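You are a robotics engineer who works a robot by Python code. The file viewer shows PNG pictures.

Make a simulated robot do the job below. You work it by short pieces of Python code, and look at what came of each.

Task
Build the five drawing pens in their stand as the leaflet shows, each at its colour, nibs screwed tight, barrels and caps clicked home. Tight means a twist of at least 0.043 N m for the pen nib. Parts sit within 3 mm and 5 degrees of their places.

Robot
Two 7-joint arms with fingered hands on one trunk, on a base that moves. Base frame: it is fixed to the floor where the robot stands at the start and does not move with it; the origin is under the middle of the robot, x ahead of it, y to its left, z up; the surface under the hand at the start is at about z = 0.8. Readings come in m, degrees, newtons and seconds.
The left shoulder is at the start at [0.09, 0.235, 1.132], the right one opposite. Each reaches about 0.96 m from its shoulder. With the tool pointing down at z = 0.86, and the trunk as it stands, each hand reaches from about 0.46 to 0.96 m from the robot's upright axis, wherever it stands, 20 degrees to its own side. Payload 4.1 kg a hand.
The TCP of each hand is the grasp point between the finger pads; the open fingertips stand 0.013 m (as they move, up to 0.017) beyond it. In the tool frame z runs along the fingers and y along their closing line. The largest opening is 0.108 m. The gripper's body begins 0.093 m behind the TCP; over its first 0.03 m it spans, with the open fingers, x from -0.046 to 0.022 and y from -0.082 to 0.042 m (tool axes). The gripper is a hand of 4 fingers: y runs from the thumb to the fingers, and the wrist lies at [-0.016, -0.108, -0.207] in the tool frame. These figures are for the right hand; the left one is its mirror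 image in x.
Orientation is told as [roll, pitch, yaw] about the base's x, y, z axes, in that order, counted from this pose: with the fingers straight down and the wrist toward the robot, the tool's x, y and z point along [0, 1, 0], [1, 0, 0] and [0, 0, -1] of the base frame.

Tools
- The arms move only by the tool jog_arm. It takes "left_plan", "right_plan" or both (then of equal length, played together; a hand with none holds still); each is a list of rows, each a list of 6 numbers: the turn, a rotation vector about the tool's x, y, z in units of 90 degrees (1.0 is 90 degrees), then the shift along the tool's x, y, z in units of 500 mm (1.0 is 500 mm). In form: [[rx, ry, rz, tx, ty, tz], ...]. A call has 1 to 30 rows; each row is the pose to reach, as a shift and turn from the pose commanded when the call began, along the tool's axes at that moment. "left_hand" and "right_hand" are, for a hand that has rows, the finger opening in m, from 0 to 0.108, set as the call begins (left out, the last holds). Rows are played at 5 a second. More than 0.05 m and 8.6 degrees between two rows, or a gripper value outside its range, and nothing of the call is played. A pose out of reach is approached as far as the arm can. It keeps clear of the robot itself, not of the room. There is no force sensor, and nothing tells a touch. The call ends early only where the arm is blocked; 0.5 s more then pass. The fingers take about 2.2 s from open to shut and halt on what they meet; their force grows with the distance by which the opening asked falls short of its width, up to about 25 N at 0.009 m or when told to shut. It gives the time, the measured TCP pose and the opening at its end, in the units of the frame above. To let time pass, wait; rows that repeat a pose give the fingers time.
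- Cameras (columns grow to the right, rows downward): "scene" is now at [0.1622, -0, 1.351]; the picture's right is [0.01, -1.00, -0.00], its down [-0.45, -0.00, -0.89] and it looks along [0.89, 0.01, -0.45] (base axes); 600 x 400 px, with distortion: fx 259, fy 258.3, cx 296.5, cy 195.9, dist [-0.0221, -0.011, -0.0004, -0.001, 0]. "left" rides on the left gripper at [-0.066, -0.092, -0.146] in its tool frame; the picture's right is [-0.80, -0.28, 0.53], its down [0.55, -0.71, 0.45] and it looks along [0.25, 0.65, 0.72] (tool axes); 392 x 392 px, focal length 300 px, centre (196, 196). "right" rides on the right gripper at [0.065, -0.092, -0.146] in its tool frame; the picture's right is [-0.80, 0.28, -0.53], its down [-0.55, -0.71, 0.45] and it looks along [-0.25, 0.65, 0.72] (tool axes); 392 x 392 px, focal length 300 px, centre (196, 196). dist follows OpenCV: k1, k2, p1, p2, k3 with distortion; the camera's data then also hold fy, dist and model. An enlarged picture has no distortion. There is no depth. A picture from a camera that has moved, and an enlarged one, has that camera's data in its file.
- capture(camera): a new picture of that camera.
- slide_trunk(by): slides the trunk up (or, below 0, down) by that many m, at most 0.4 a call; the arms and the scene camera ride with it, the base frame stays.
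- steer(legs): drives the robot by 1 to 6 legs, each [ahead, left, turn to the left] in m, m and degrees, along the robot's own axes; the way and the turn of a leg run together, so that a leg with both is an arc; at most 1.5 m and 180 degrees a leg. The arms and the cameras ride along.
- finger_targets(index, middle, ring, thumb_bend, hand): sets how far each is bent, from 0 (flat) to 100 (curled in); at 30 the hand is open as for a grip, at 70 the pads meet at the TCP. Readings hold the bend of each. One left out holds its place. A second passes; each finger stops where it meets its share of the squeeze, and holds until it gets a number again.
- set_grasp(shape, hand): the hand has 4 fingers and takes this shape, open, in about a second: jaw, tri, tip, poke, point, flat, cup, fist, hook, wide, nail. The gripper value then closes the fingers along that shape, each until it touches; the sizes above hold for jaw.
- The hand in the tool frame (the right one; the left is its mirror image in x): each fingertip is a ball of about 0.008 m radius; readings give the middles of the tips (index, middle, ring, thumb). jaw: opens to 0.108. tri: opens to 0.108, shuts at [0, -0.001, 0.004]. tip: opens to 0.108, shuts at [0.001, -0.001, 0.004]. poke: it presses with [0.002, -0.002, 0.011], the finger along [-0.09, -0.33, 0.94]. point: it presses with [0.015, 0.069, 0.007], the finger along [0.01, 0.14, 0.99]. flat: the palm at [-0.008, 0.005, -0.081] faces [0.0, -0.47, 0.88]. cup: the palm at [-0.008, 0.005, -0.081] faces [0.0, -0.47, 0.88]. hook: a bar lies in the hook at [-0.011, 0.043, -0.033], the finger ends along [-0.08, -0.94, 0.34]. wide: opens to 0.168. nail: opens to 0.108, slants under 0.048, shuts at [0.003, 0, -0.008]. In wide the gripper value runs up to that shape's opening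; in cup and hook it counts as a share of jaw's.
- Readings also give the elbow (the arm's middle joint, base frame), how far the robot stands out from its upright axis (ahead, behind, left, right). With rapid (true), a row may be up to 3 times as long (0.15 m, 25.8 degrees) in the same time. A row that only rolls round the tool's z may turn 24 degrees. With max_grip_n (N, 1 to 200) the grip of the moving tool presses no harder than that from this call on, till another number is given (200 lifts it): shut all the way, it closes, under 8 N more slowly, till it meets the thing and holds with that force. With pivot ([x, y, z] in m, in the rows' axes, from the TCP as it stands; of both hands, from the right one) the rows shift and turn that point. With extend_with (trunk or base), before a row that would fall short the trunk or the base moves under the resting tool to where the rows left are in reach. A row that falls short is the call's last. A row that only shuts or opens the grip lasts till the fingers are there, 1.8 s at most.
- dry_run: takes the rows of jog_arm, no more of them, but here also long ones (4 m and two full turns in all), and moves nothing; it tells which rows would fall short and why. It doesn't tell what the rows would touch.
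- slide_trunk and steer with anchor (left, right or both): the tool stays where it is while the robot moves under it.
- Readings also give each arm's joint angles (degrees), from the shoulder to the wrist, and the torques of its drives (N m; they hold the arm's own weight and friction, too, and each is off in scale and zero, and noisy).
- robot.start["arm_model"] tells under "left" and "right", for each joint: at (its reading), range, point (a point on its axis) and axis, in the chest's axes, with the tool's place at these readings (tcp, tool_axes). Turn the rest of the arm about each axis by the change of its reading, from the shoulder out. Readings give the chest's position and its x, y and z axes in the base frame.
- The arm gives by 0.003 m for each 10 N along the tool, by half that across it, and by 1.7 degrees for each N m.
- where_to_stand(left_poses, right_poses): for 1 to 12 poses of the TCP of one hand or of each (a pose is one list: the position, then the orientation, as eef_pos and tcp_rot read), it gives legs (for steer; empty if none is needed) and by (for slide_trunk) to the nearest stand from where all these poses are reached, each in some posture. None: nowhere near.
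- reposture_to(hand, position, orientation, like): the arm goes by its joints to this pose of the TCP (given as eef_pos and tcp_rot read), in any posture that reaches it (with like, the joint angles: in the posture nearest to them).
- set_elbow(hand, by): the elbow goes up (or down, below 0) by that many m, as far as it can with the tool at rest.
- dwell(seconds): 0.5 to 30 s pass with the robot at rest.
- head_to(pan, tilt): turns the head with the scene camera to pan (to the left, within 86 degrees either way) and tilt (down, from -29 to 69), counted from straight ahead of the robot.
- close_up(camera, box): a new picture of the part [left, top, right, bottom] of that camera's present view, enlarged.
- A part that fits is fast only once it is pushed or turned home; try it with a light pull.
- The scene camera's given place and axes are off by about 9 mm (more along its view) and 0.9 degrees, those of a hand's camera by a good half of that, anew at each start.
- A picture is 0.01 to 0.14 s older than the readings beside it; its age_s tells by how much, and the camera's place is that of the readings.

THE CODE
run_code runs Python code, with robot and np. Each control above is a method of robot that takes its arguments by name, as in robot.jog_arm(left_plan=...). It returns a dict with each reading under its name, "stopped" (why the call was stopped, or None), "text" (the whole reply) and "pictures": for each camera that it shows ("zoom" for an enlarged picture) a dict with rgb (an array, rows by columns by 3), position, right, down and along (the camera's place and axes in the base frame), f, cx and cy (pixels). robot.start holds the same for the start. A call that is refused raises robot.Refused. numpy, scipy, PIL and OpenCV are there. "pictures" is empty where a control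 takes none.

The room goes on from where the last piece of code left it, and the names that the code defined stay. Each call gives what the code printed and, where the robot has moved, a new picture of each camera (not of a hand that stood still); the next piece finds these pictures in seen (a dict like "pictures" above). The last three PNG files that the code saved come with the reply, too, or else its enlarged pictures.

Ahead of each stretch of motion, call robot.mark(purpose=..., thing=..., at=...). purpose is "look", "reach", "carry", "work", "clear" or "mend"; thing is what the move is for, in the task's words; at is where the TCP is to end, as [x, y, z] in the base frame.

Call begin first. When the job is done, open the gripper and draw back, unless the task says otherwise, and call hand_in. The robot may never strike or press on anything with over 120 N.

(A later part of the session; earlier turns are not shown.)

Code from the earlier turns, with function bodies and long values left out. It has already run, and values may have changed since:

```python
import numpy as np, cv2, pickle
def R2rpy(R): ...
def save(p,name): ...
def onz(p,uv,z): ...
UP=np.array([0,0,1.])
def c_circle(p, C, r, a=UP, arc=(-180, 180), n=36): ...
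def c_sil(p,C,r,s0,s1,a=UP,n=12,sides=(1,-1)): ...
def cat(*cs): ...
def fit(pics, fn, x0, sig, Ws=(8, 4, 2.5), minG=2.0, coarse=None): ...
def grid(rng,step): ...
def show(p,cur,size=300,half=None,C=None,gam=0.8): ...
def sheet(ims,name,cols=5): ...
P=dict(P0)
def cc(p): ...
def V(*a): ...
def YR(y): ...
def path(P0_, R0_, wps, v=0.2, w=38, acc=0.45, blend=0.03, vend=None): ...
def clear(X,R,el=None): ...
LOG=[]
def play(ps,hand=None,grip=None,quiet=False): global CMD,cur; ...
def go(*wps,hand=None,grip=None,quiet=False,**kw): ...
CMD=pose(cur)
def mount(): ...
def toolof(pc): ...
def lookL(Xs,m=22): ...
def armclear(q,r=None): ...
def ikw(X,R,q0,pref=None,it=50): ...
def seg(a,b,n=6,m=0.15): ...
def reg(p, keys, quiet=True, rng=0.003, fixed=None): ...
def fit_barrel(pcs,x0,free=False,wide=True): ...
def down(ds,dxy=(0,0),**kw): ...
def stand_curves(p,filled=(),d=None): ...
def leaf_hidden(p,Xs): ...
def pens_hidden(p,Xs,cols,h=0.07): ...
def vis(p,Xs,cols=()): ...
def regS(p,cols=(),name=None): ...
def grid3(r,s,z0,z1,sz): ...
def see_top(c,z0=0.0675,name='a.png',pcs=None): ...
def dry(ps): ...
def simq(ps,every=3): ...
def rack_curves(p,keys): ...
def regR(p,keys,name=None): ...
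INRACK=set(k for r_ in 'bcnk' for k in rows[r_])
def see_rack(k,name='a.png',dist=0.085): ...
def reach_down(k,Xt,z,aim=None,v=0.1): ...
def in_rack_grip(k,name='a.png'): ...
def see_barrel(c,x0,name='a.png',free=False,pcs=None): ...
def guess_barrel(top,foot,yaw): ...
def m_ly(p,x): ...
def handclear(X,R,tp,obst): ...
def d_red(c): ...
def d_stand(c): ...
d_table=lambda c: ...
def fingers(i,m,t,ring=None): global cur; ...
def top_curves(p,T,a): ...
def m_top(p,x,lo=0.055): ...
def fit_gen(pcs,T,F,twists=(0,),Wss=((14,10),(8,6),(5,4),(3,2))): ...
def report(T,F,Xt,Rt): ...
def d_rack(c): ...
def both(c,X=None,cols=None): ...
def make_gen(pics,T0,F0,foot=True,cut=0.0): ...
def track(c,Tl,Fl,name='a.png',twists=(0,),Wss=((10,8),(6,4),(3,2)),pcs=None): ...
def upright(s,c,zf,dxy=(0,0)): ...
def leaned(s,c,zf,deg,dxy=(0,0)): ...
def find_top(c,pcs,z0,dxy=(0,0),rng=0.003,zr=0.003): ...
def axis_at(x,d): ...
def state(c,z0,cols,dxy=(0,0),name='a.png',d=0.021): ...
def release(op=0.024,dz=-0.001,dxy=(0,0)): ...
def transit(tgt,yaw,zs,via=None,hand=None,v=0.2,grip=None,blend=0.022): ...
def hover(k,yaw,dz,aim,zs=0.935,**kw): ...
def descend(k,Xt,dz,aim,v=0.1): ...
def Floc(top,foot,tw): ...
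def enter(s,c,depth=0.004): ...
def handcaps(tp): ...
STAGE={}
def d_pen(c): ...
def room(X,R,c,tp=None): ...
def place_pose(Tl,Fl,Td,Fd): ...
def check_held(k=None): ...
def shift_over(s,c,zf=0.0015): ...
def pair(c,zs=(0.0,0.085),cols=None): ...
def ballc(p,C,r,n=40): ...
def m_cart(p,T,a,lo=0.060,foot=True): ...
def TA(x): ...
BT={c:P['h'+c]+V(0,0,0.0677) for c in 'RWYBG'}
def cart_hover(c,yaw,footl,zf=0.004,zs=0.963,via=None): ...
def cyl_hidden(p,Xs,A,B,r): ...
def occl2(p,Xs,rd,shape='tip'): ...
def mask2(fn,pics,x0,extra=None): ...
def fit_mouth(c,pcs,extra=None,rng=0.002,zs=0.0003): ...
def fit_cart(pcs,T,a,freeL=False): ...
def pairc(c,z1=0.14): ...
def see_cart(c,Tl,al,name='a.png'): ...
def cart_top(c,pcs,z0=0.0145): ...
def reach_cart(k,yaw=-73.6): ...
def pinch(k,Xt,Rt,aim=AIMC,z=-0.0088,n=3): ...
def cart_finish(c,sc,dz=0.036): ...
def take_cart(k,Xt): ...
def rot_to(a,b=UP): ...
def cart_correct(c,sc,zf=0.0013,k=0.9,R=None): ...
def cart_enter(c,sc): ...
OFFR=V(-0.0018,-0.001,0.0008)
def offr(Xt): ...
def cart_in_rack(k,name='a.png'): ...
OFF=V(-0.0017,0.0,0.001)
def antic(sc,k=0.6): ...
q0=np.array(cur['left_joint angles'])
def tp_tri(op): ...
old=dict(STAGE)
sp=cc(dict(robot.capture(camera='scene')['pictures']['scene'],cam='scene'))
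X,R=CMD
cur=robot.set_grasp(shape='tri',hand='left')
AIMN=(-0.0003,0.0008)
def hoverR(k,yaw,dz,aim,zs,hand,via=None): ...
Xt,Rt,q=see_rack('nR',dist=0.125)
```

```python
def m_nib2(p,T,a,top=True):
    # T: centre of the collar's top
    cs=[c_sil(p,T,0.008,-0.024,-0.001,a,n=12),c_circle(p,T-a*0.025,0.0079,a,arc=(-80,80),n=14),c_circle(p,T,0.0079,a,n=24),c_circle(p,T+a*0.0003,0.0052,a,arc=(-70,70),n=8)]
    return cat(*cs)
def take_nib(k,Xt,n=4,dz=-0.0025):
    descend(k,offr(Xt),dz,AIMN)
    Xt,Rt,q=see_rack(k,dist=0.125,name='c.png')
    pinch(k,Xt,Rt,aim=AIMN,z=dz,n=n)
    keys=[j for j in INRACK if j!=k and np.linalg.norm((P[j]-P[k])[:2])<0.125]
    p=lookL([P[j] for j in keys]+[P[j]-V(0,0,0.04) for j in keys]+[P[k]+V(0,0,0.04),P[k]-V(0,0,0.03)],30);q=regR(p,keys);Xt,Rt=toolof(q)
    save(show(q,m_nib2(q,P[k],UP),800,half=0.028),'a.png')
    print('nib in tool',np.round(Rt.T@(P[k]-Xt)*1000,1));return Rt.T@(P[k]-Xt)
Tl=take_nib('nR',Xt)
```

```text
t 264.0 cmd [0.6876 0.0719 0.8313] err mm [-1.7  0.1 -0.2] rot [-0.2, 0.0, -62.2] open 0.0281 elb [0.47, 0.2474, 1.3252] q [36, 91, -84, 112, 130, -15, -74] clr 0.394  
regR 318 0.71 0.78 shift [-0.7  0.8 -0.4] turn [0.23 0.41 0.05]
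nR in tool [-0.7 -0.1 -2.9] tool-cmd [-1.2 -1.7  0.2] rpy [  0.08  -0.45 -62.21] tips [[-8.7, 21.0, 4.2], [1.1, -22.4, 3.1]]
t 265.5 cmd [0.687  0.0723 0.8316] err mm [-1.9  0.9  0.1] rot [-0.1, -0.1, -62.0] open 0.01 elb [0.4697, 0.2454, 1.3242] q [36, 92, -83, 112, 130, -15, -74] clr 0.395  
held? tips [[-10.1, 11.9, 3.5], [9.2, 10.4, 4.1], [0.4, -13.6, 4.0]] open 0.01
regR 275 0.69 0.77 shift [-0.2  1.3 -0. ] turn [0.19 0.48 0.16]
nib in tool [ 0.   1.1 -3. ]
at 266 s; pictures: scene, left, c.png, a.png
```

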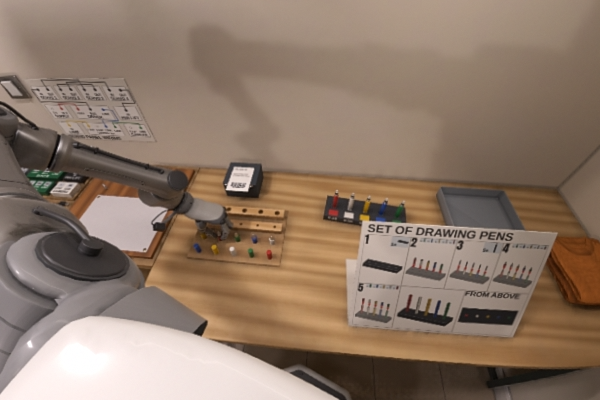

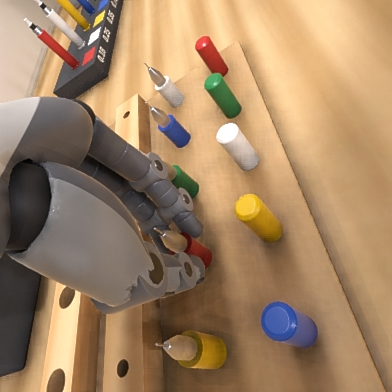

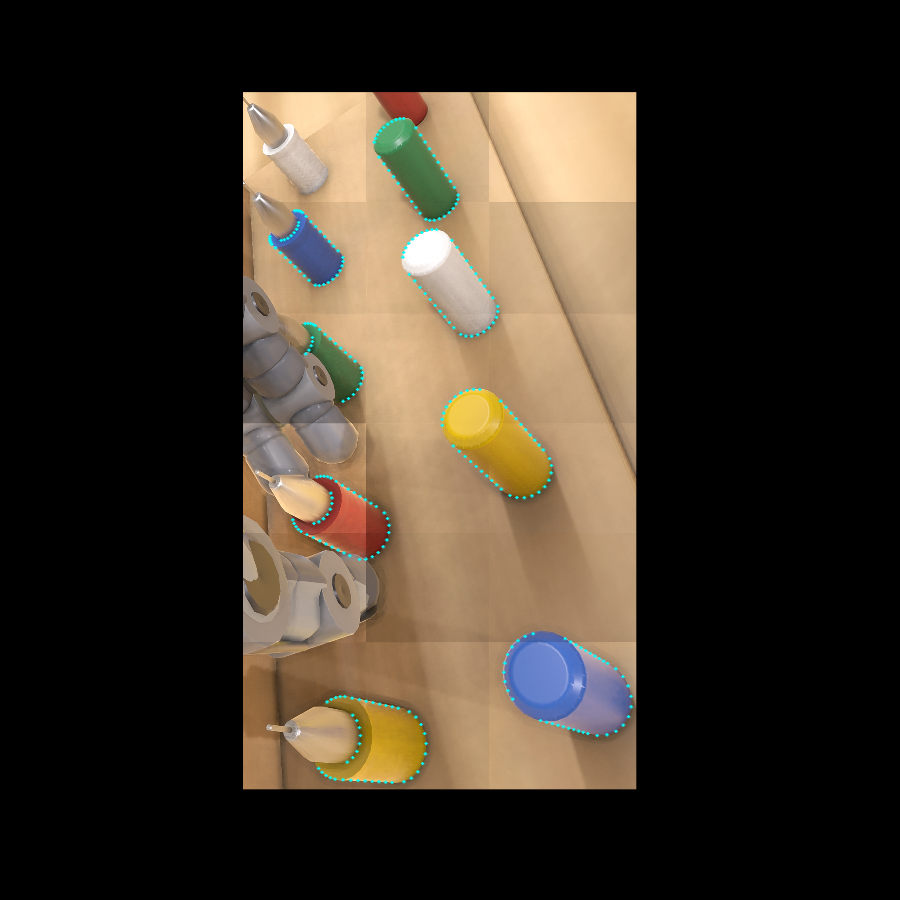

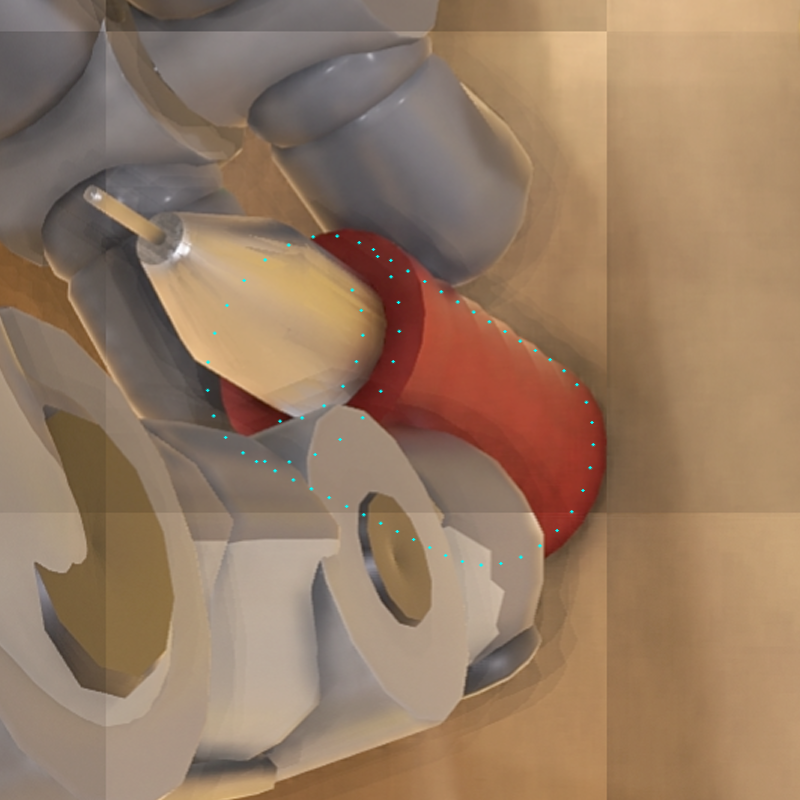

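```python
def c_cone(p,T,a,s0,r0,s1,r1,n=6):
    # silhouette of a cone frustum
    u=p['position']-T;h=u@a;u=u-a*h;d=np.linalg.norm(u);u/=d;v=np.cross(a,u);k=(r1-r0)/(s1-s0)
    c=np.clip((r0+k*(h-s0))/d,-0.999,0.999);sn=np.sqrt(1-c*c);out=[]
    for sg in (1,-1):
        w=c*u+sg*sn*v;out.append(seg(T+a*s0+w*r0,T+a*s1+w*r1,n,0.1))
    return cat(*out)
def m_cone(p,T,a,d):
    r1,h1,r2,h2,h3=d
    cs=[c_sil(p,T,r1,0.001,h1-0.0005,a,n=4),c_cone(p,T,a,h1,r1,h2,r2,8),c_circle(p,T+a*h2,r2,a,n=10)]
    if p['cam']=='left': cs+=[c_sil(p,T,0.0005,h2+0.002,h3-0.0005,a,n=4),c_circle(p,T+a*h3,0.0005,a,arc=(130,230),n=3)]
    return cat(*cs)
keys=[j for j in INRACK if j!='nR']
q=regR(lookL([P[j]+V(0,0,z) for j in ('nB','nW','nY','kW','kR') for z in (-0.03,0.035)],20),keys)
ims=[]
for k in ('nB','nW','nY'):
    f0=lambda p,x:cat(m_nib2(p,V(x[0],x[1],P[k][2]),UP),m_cone(p,V(x[0],x[1],P[k][2]),UP,x[2:]))
    x=V(*P[k][:2],0.0052,0.007,0.0017,0.019,0.026)
    x,inf=fit([q],f0,x,[.001,.001,.0003,.003,.0005,.003,.003],Ws=(8,5,3,2))
    print(k,np.round(x[2:]*1000,2),inf['inl']);ims.append(show(q,f0(q,x),450))
sheet(ims,'a.png',3)
```

```text
regR 308 0.69 0.72 shift [-0.1  1.4 -0.3] turn [-0.05  0.27  0.06]
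nB [ 5.16  8.73  1.61 18.28 24.68] 0.74
nW [ 5.13  9.04  1.65 18.21 24.77] 0.77
nY [ 5.16  9.18  1.8  18.14 25.05] 0.62
at 266 s; pictures: a.png
```

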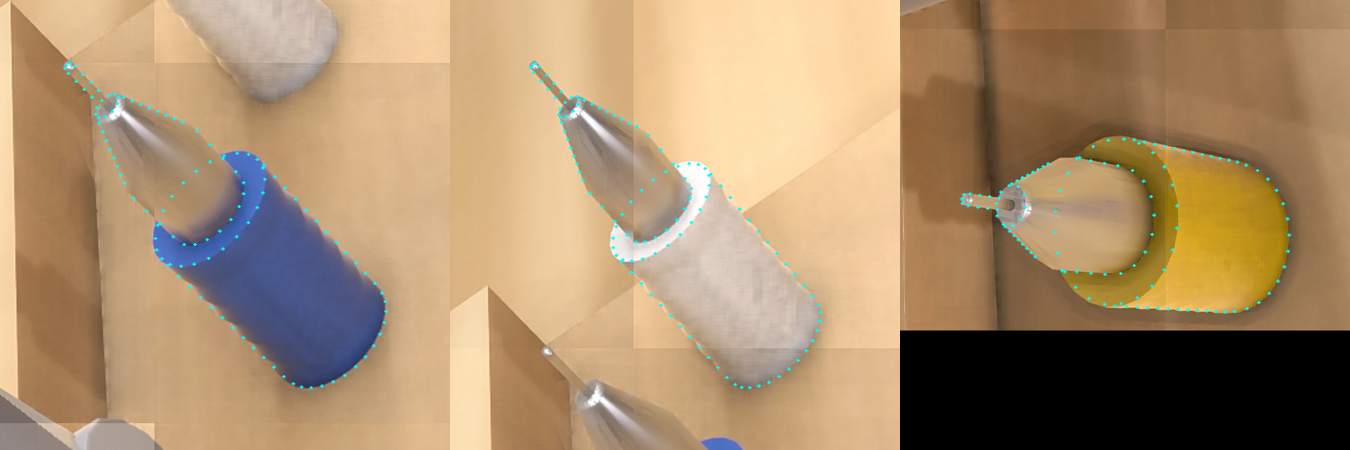

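```python
ND=(0.00515,0.009,0.00168,0.0182,0.0248);NH=0.025
def m_nibf(p,T,a):
    cs=[c_sil(p,T,0.008,-0.024,-0.001,a,n=12),c_circle(p,T-a*NH,0.0079,a,arc=(-80,80),n=16),c_circle(p,T,0.0079,a,arc=(-125,125),n=20),c_circle(p,T+a*0.0003,0.0052,a,arc=(-70,70),n=8),m_cone(p,T,a,ND)]
    return cat(*cs)
def fit_part(pcs,model,T,a,tilts=((0,0),(.05,0),(-.05,0),(0,.05),(0,-.05)),rng=0.002,extra=None,good=0.8):
    f0=lambda p,x:model(p,*TA(x));best=None
    for tx,ty in tilts:
        x=V(*T,a[0]/a[2]+tx,a[1]/a[2]+ty)
        for Ws,co in (((8,5),grid3(rng,0.0005,-0.001,0.001,0.001) if rng else None),((4,3),None),((2.5,2),None)):
            fn=mask2(f0,pcs,x,extra);x,inf=fit(pcs,fn,x,[.002,.002,.001,.05,.05],Ws=Ws,coarse=co)
        if best is None or inf['inl']>best[1]['inl']+0.02: best=(x,inf,[fn(p,x) for p in pcs])
        if inf['inl']>good: break
    return best
def fit_pen(c,pcs,extra=None,rng=0.0016,mouth=True,zhi=-0.011):
    # the barrel's lean, pivoting in its hole; returns the mouth's centre
    H=P['h'+c];piv=H-V(0,0,0.010)
    def f0(p,x):
        T=V(*x[:3]);a=T-piv;a/=np.linalg.norm(a)
        cs=[c_sil(p,T,0.0069,-0.05,zhi,a,n=18)]
        if mouth: cs+=[c_circle(p,T-a*0.008,0.0055,a,arc=(-60,60),n=8),c_sil(p,T,0.00545,-0.005,-0.001,a,n=4),c_circle(p,T,0.00425,a,arc=(-70,70),n=8)]
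        return cat(*cs)
    x=BT[c].copy();x[2]=H[2]+0.0672
    for Ws,co in (((4,3),grid(rng,0.0004)),((2.5,2),None)):
        fn=mask2(f0,pcs,x,extra);x,inf=fit(pcs,fn,x,[.002,.002,0.0002 if mouth else 1e-5],Ws=Ws,coarse=co)
    return x,inf,[fn(p,x) for p in pcs]
def see_nib(c,Tl,al,name='a.png',mouth=True,rng=0.002,pcs=None):
    pcs=pcs or pairc(c,0.135);Xt,Rt=toolof(pcs[0])
    x,inf,cv=fit_part(pcs,m_nibf,Xt+Rt@Tl,Rt@al,rng=rng);T,a=TA(x);foot=T-a*NH
    xb,infb,cvb=fit_pen(c,pcs,[(foot,T,0.0084)],mouth=mouth);BT[c]=xb;e=foot-xb
    print('nib fit',inf['inl'],inf['med'],'tilt',np.round(np.degrees(x[3:5]),1),'top in tool',np.round(Rt.T@(T-Xt)*1000,1),'foot',np.round(Rt.T@(foot-Xt)*1000,1),'tool-cmd',np.round((Xt-CMD[0])*1000,1))
    print('mouth-hole',np.round((xb-P['h'+c])*1000,1),infb['inl'],'FOOT-MOUTH',np.round(e*1000,2),'tips',np.round(np.array(cur['left_fingertips'])[[0,1,3]]*1000,1).tolist())
    save(np.hstack([show(p,cat(c1,c2),650) for p,c1,c2 in zip(pcs,cv,cvb)]),name)
    return dict(T=T,a=a,foot=foot,e=e,Xt=Xt,Rt=Rt,Tl=Rt.T@(T-Xt),al=Rt.T@a,inl=inf['inl'],pcs=pcs)
def nib_hover(c,yaw,footl,zf=0.0175,zs=0.952,via=None):
    R=YR(yaw);t=BT[c]+V(0,0,zf)-R@footl-OFF
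    robot.mark(purpose='carry',thing=NAME[c]+' nib',at=[float(v) for v in t-V(0,0,zf+0.004)])
    return transit(t,yaw,zs,via=via,blend=0.035)
NAME=dict(R='red',W='white',Y='yellow',B='blue',G='green')
INRACK.discard('nR')
nib_hover('R',-80,V(-0.001,0.0012,0.022))
sn=see_nib('R',V(-0.0012,0.0013,-0.003),V(0,0,-1))
```

```text
t 269.9 cmd [ 0.9356 -0.2306  0.9355] err mm [-1.5 -0.6  0. ] rot [0.0, 0.1, -79.7] open 0.0079 elb [0.6827, 0.0823, 1.2795] q [68, 55, -81, 92, 105, -39, -37] clr 0.187  
reg shifts [[1.6, 1.0, -0.7], [0.7, 0.1, -0.6]]
nib fit 0.81 0.54 tilt [-0.3 -0.3] top in tool [-1.1  0.7 -2.5] foot [-0.9  0.6 22.5] tool-cmd [-2.3 -1.2  1. ]
mouth-hole [ 0.7 -0.1 67.2] 0.77 FOOT-MOUTH [-0.84 -0.12 17.02] tips [[-9.2, 12.3, 4.4], [9.2, 10.4, 4.1], [0.4, -13.6, 4.0]]
at 270 s; pictures: scene, left, a.png
```

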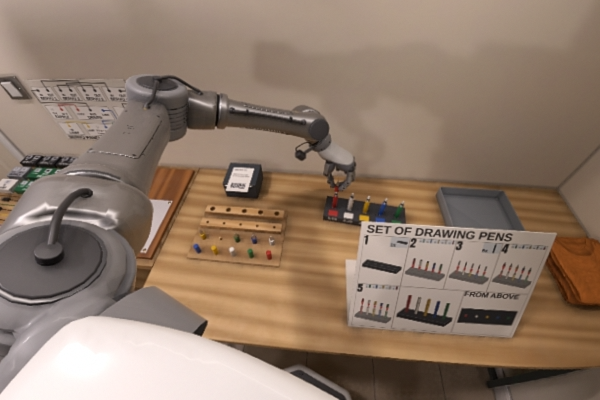

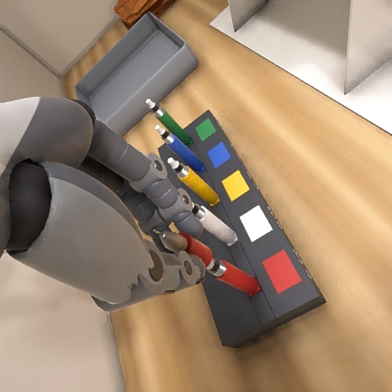

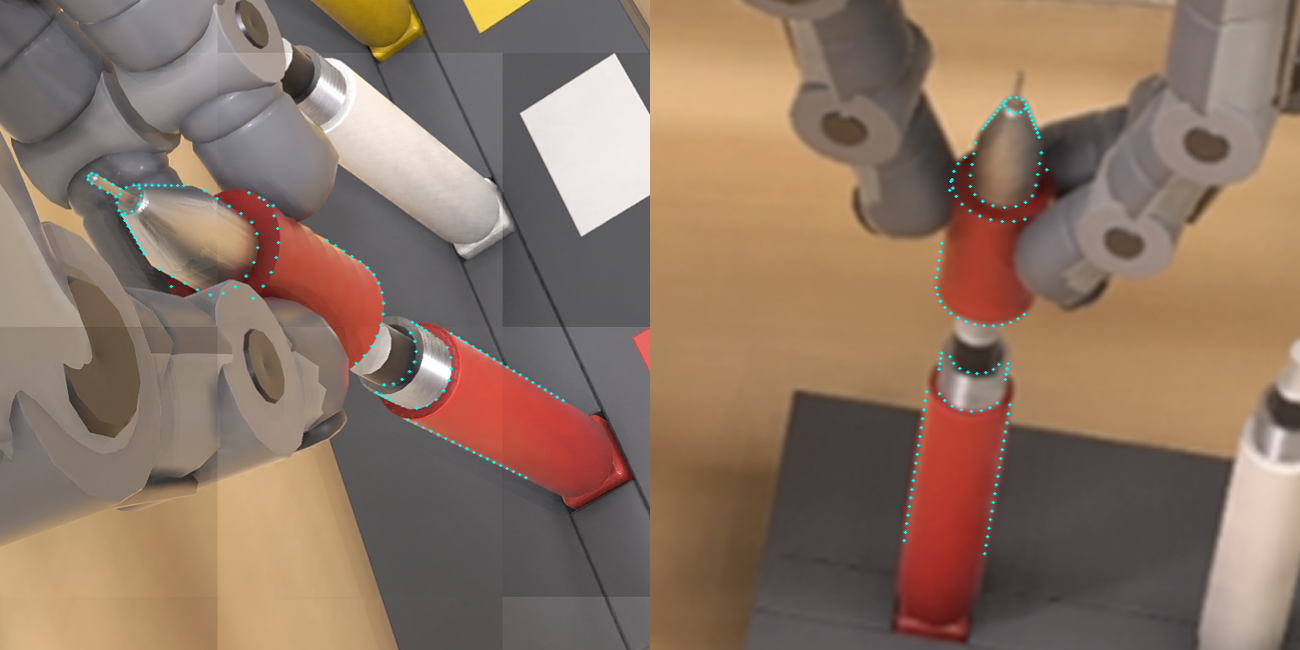

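```python
def part_correct(c,s,zf=0.0015,k=0.9,R=None,v=0.04):
    R=CMD[1] if R is None else R;Rc=R@CMD[1].T
    e=s['e'];ft=s['foot']-V(e[0]*k,e[1]*k,e[2]-zf)
    X=ft+Rc@(s['Xt']-s['foot'])-(s['Xt']-CMD[0])
    wps=[(X,R)]
    if CMD[0][2]-X[2]>0.008: wps=[(V(X[0],X[1],CMD[0][2]-0.003),R),(X,R)]
    ps=path(CMD[0],CMD[1],wps,v=v,w=12,blend=0.002)
    play(ps+[ps[-1]]*max(1,3-len(ps)))
part_correct('R',antic(sn))
sn=see_nib('R',sn['Tl'],sn['al'],rng=0.001)
```

```text
t 270.8 cmd [ 0.936 -0.231  0.92 ] err mm [-1.4  0.5  0.4] rot [-0.1, 0.1, -79.8] open 0.0079 elb [0.6807, 0.0774, 1.2654] q [66, 54, -81, 90, 105, -38, -38] clr 0.189  
reg shifts [[0.5, 0.9, -1.1], [0.7, 0.2, -0.6]]
nib fit 0.8 0.53 tilt [-0.2 -0.3] top in tool [-1.1  0.7 -2.6] foot [-1.   0.6 22.4] tool-cmd [-2.3 -0.3  1.2]
mouth-hole [ 0.6  0.  67.5] 0.81 FOOT-MOUTH [-0.32  0.16  1.54] tips [[-9.2, 12.3, 4.4], [9.2, 10.4, 4.1], [0.4, -13.6, 4.0]]
at 271 s; pictures: scene, left, a.png
```

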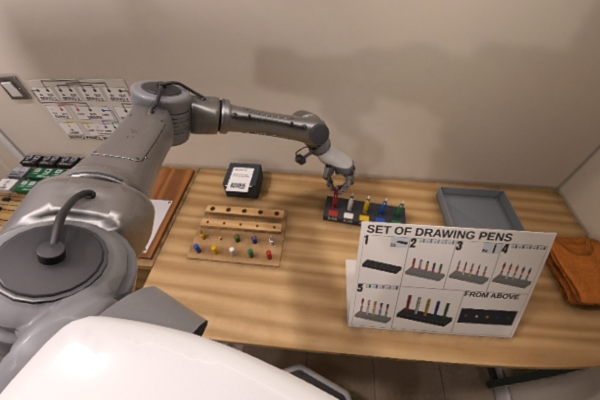

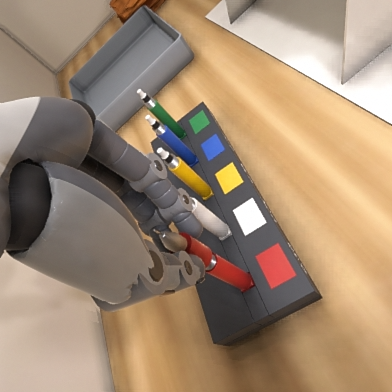

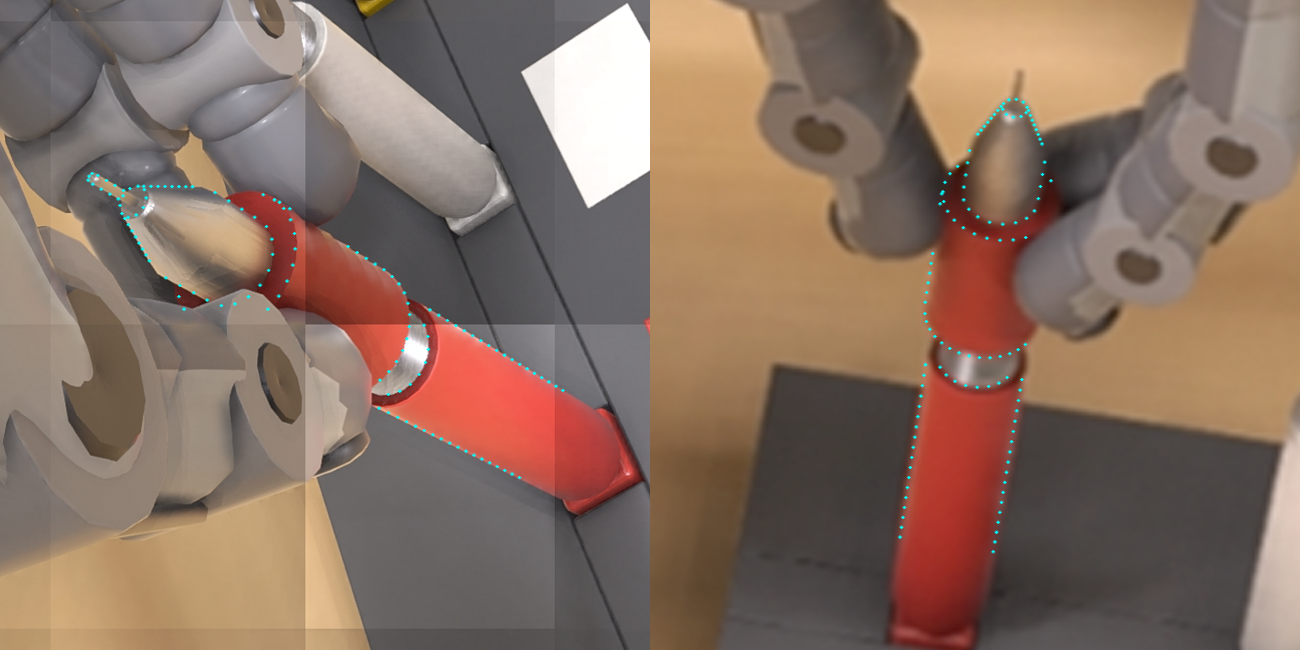

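```python
down([1,2.2,3.5,4.8,6],dxy=(0.0002,-0.0001))
s0=sn
sn=see_nib('R',sn['Tl'],sn['al'],rng=0.001,mouth=False);print(cur['left_joint torques'])
```

```text
t 272.2 cmd [ 0.9362 -0.2311  0.914 ] err mm [-2.   0.2  3.3] rot [0.0, 0.0, -79.7] open 0.0074 elb [0.684, 0.0763, 1.2639] q [66, 53, -81, 90, 105, -38, -38] clr 0.188  
reg shifts [[0.5, 1.0, -0.5], [0.7, 0.1, -0.6]]
nib fit 0.81 0.37 tilt [-2.7  1.4] top in tool [-1.7  0.2 -3.6] foot [-0.6  0.9 21.4] tool-cmd [-2.3 -0.6  3.4]
mouth-hole [ 2.3 -0.9 67.2] 0.72 FOOT-MOUTH [-1.34  0.4  -0.93] tips [[-9.2, 12.3, 4.4], [9.3, 8.6, 5.2], [0.4, -13.6, 4.0]]
[21.33, 9.07, 6.55, 0.69, -0.45, 0.39, 0.2]
at 272 s; pictures: scene, left, a.png
```

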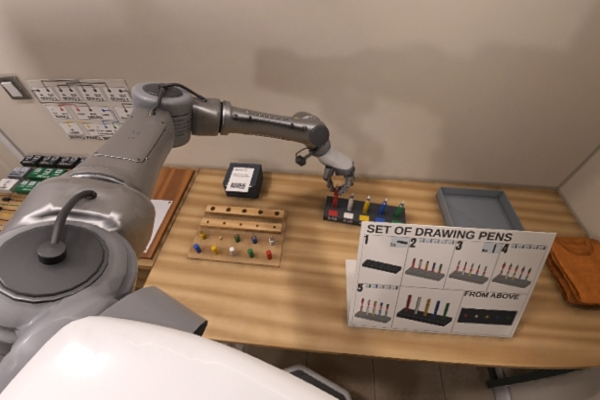

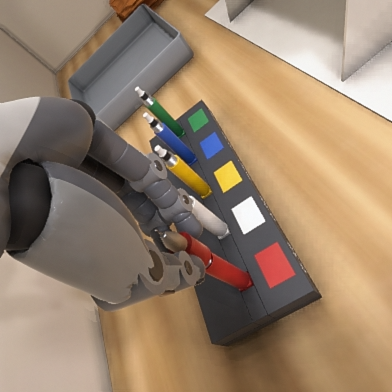

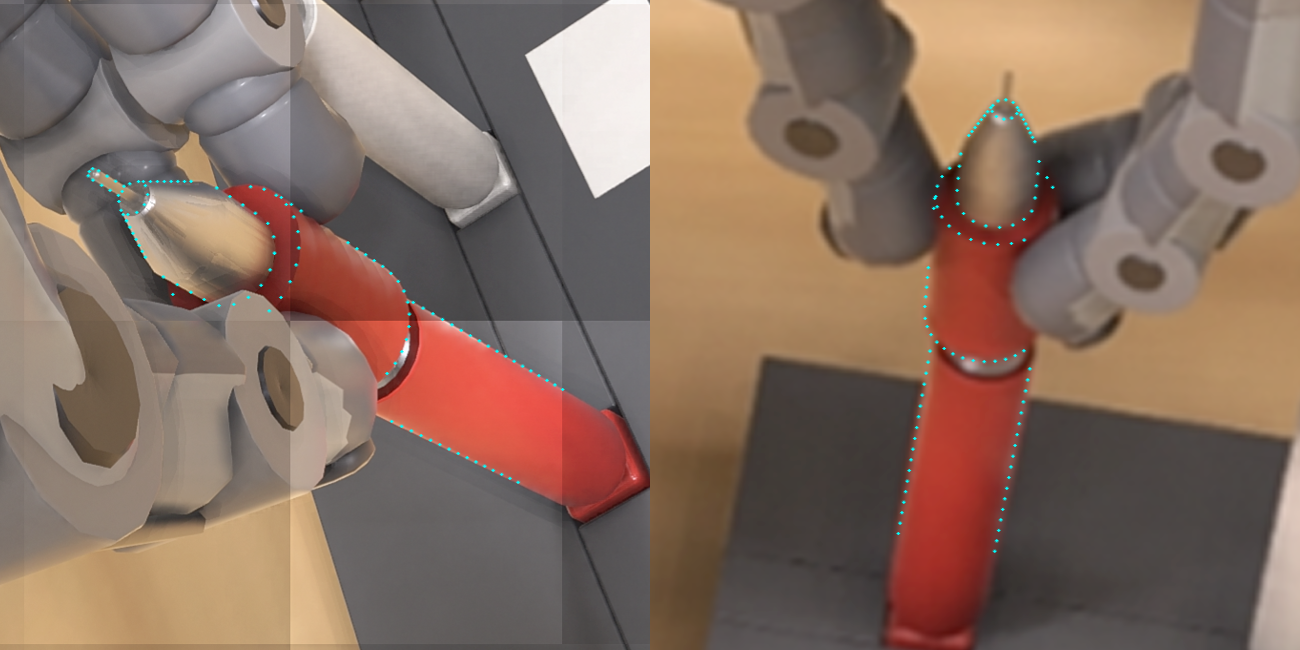

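```python
robot.mark(purpose='mend',thing='red nib',at=[float(v) for v in CMD[0]])
down([-2,-4.2,-5.6,-5.6],dxy=(0.0008,-0.0004))
sn=see_nib('R',sn['Tl'],sn['al'],rng=0.001)
```

```text
t 273.2 cmd [ 0.937  -0.2315  0.9196] err mm [-1.8 -0.1 -1.7] rot [0.0, 0.1, -79.7] open 0.0086 elb [0.6821, 0.0784, 1.2631] q [66, 53, -81, 90, 105, -39, -38] clr 0.188  
reg shifts [[0.4, 0.1, -1.6], [0.8, 0.1, -0.6]]
nib fit 0.82 0.59 tilt [ 1.1 -2.1] top in tool [-1.2  0.8 -3. ] foot [-1.5 -0.1 22. ] tool-cmd [-1.9 -0.4  0.6]
mouth-hole [ 1.7  0.1 67.4] 0.77 FOOT-MOUTH [-0.75  0.17  1.1 ] tips [[-9.2, 12.3, 4.4], [8.8, 9.7, 4.6], [0.4, -13.6, 4.0]]
at 273 s; pictures: scene, a.png
```

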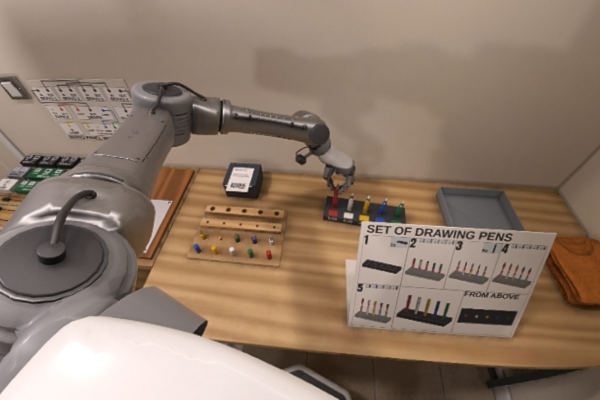

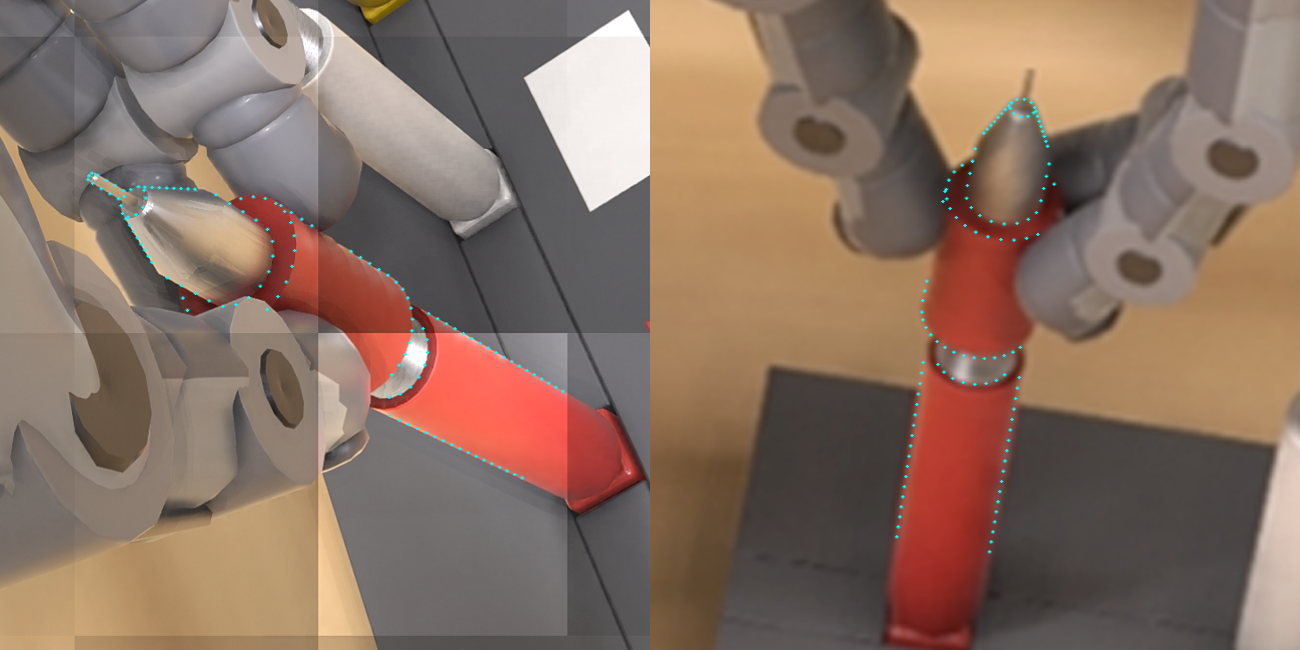

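```python
part_correct('R',sn,zf=0.0009,k=1.0)
sn=see_nib('R',sn['Tl'],sn['al'],rng=0.001)
def joint_view(c,s,name='b.png',half=0.014):
    ims=[]
    for p in s['pcs']:
        piv=P['h'+c]-V(0,0,0.01);a=(BT[c]-piv)/np.linalg.norm(BT[c]-piv)
        cv=cat(c_circle(p,s['foot'],0.008,s['a'],arc=(-90,90),n=9),c_circle(p,BT[c]-a*0.008,0.0055,a,arc=(-90,90),n=7),c_circle(p,BT[c]-a*0.008,0.007,a,arc=(-90,90),n=7))
        ims.append(show(p,cv,650,half=half,C=BT[c]-V(0,0,0.002),gam=0.65))
    save(np.hstack(ims),name)
joint_view('R',sn)
```

```text
t 273.9 cmd [ 0.9378 -0.2317  0.9194] err mm [-2.5  0.1 -1.4] rot [0.0, 0.1, -79.7] open 0.0086 elb [0.6821, 0.0784, 1.2631] q [66, 53, -81, 90, 105, -39, -38] clr 0.188  
reg shifts [[0.4, 0.0, -1.6], [0.7, 0.1, -0.5]]
nib fit 0.8 0.47 tilt [ 1.2 -2.1] top in tool [-1.2  0.8 -3.1] foot [-1.5 -0.2 21.9] tool-cmd [-2.6 -0.2  0.9]
mouth-hole [ 1.7  0.  67.4] 0.77 FOOT-MOUTH [-0.64  0.24  1.3 ] tips [[-9.2, 12.3, 4.4], [8.8, 9.7, 4.6], [0.4, -13.6, 4.0]]
at 274 s; pictures: scene, a.png, b.png
```

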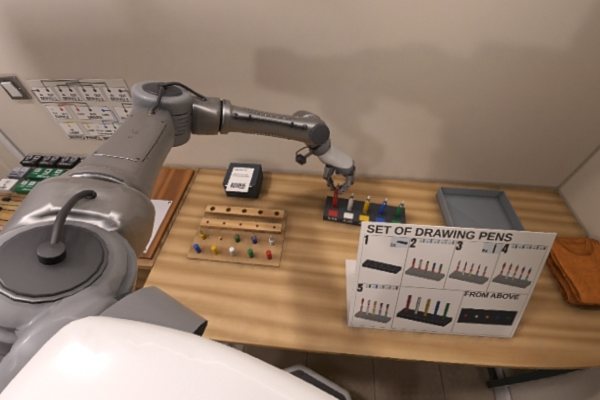

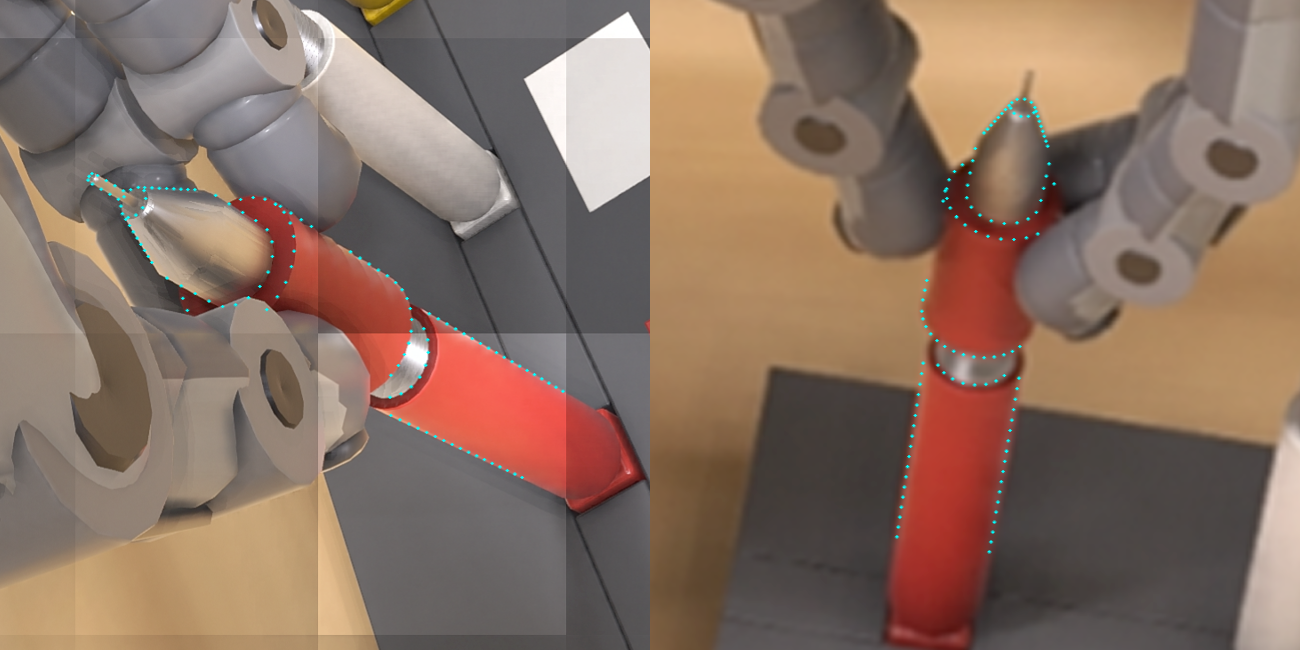

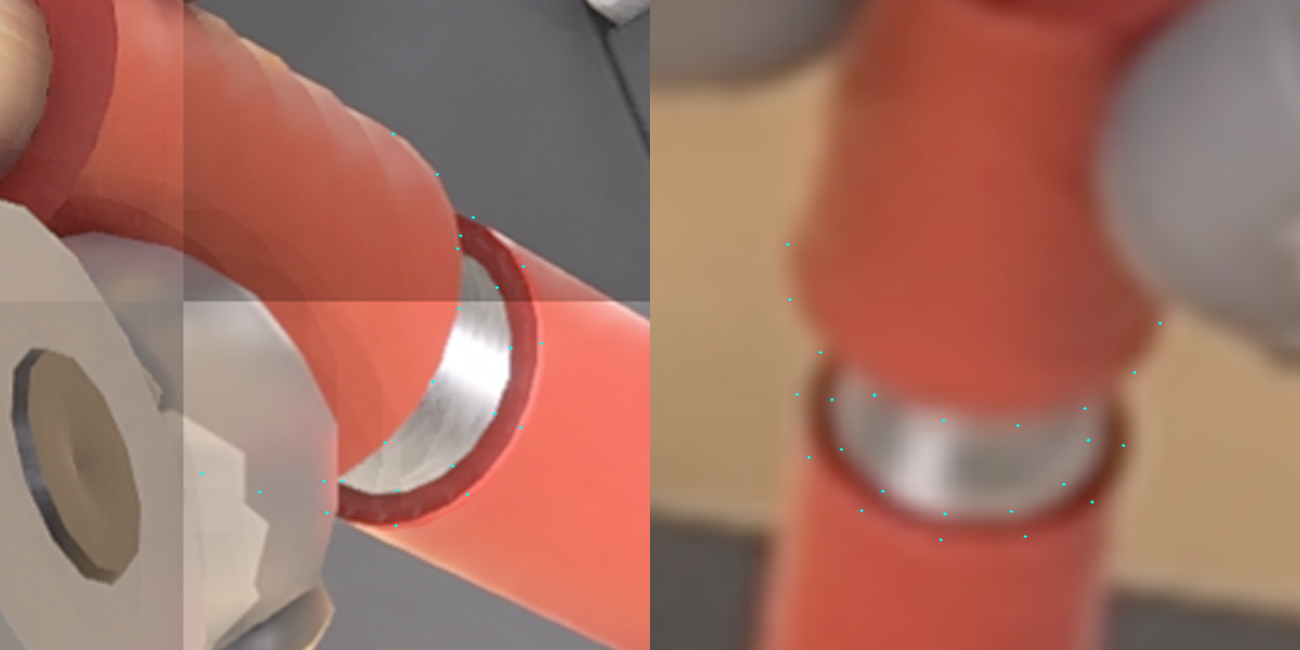

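```python
robot.mark(purpose='carry',thing='red nib',at=[float(v) for v in CMD[0]-V(0,0,0.004)])
down([0.3,1.2,2.2,3.2,4.2],dxy=(0.0005,-0.0002))
sn=see_nib('R',sn['Tl'],sn['al'],rng=0.001,mouth=False);print(cur['left_joint torques'])
joint_view('R',sn)
```

```text
t 275.1 cmd [ 0.9383 -0.2319  0.9152] err mm [-2.5  0.4  0.8] rot [0.0, 0.1, -79.7] open 0.0088 elb [0.685, 0.0772, 1.261] q [66, 53, -81, 89, 105, -39, -39] clr 0.188  
reg shifts [[-0.3, 0.7, -0.8], [0.8, 0.1, -0.6]]
nib fit 0.84 0.55 tilt [ 1.3 -1.5] top in tool [-1.1  0.8 -3.1] foot [-1.5  0.1 21.9] tool-cmd [-2.1  0.1  1.7]
mouth-hole [ 1.6  0.1 67.2] 0.74 FOOT-MOUTH [ 0.51 -0.05 -1.96] tips [[-9.2, 12.3, 4.4], [9.8, 9.0, 5.3], [0.4, -13.6, 4.0]]
[23.42, 9.74, 7.59, 0.58, -0.37, 0.67, 0.28]
at 275 s; pictures: scene, left, a.png, b.png
```

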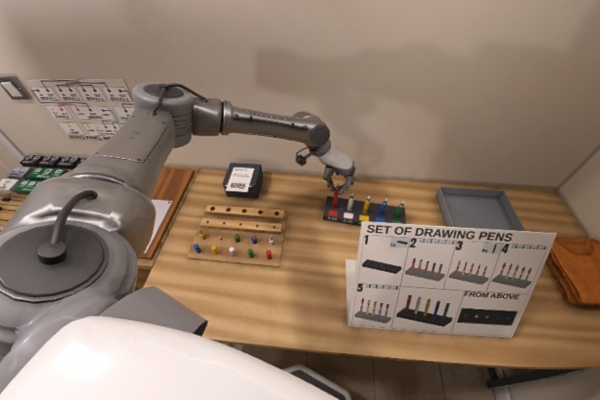

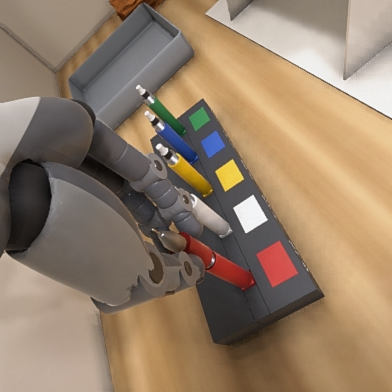

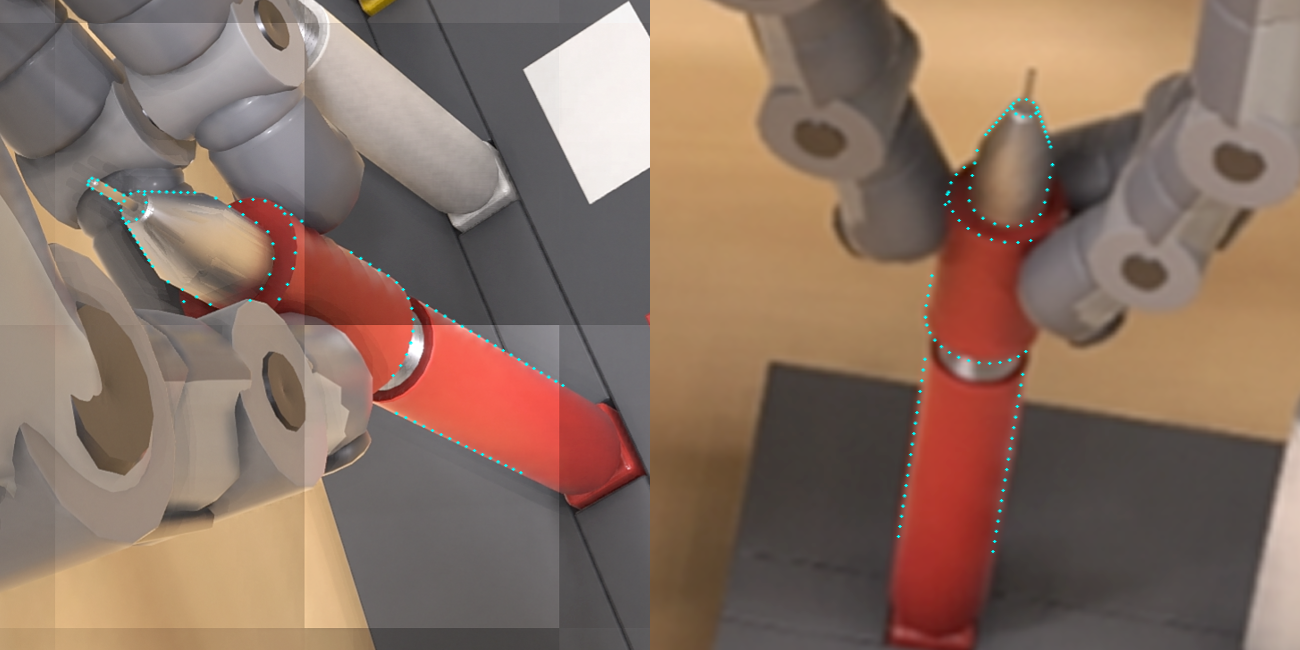

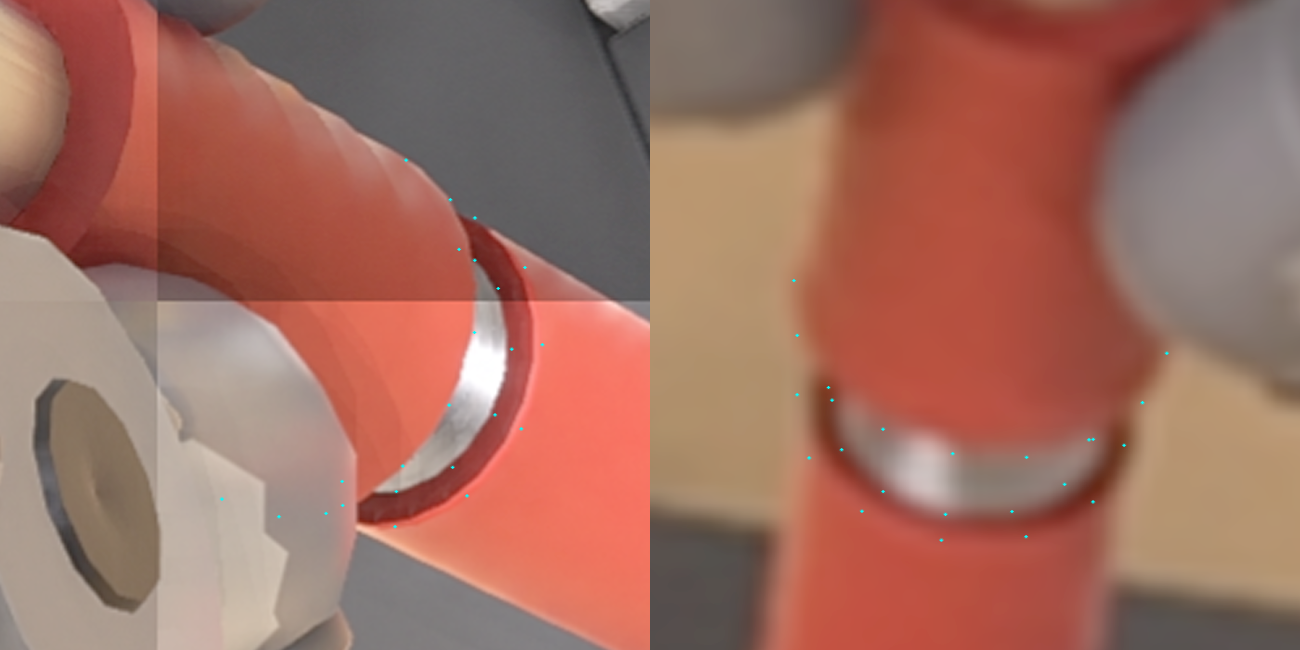

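```python
down([1,2,3],dxy=(-0.0012,0.0))
sn=see_nib('R',sn['Tl'],sn['al'],rng=0.001,mouth=False);print(cur['left_joint torques'])
joint_view('R',sn)
```

```text
t 276.2 cmd [ 0.9371 -0.2319  0.9122] err mm [-0.7  1.1  0.9] rot [0.0, 0.0, -79.7] open 0.0078 elb [0.6805, 0.0755, 1.2589] q [65, 53, -81, 89, 104, -39, -39] clr 0.189  
reg shifts [[0.3, 1.4, -1.0], [0.8, 0.1, -0.6]]
nib fit 0.75 0.42 tilt [ 1.6 -0.5] top in tool [-1.2  0.7 -3.3] foot [-1.8  0.4 21.6] tool-cmd [-1.8  0.2  1.2]
mouth-hole [ 1.   0.2 67.2] 0.69 FOOT-MOUTH [ 0.06 -0.26 -5.16] tips [[-10.3, 11.9, 4.7], [10.4, 9.4, 4.9], [0.4, -13.6, 4.0]]
[22.51, 9.9, 6.8, 1.14, -0.33, 0.57, 0.18]
at 276 s; pictures: scene, left, a.png, b.png
```

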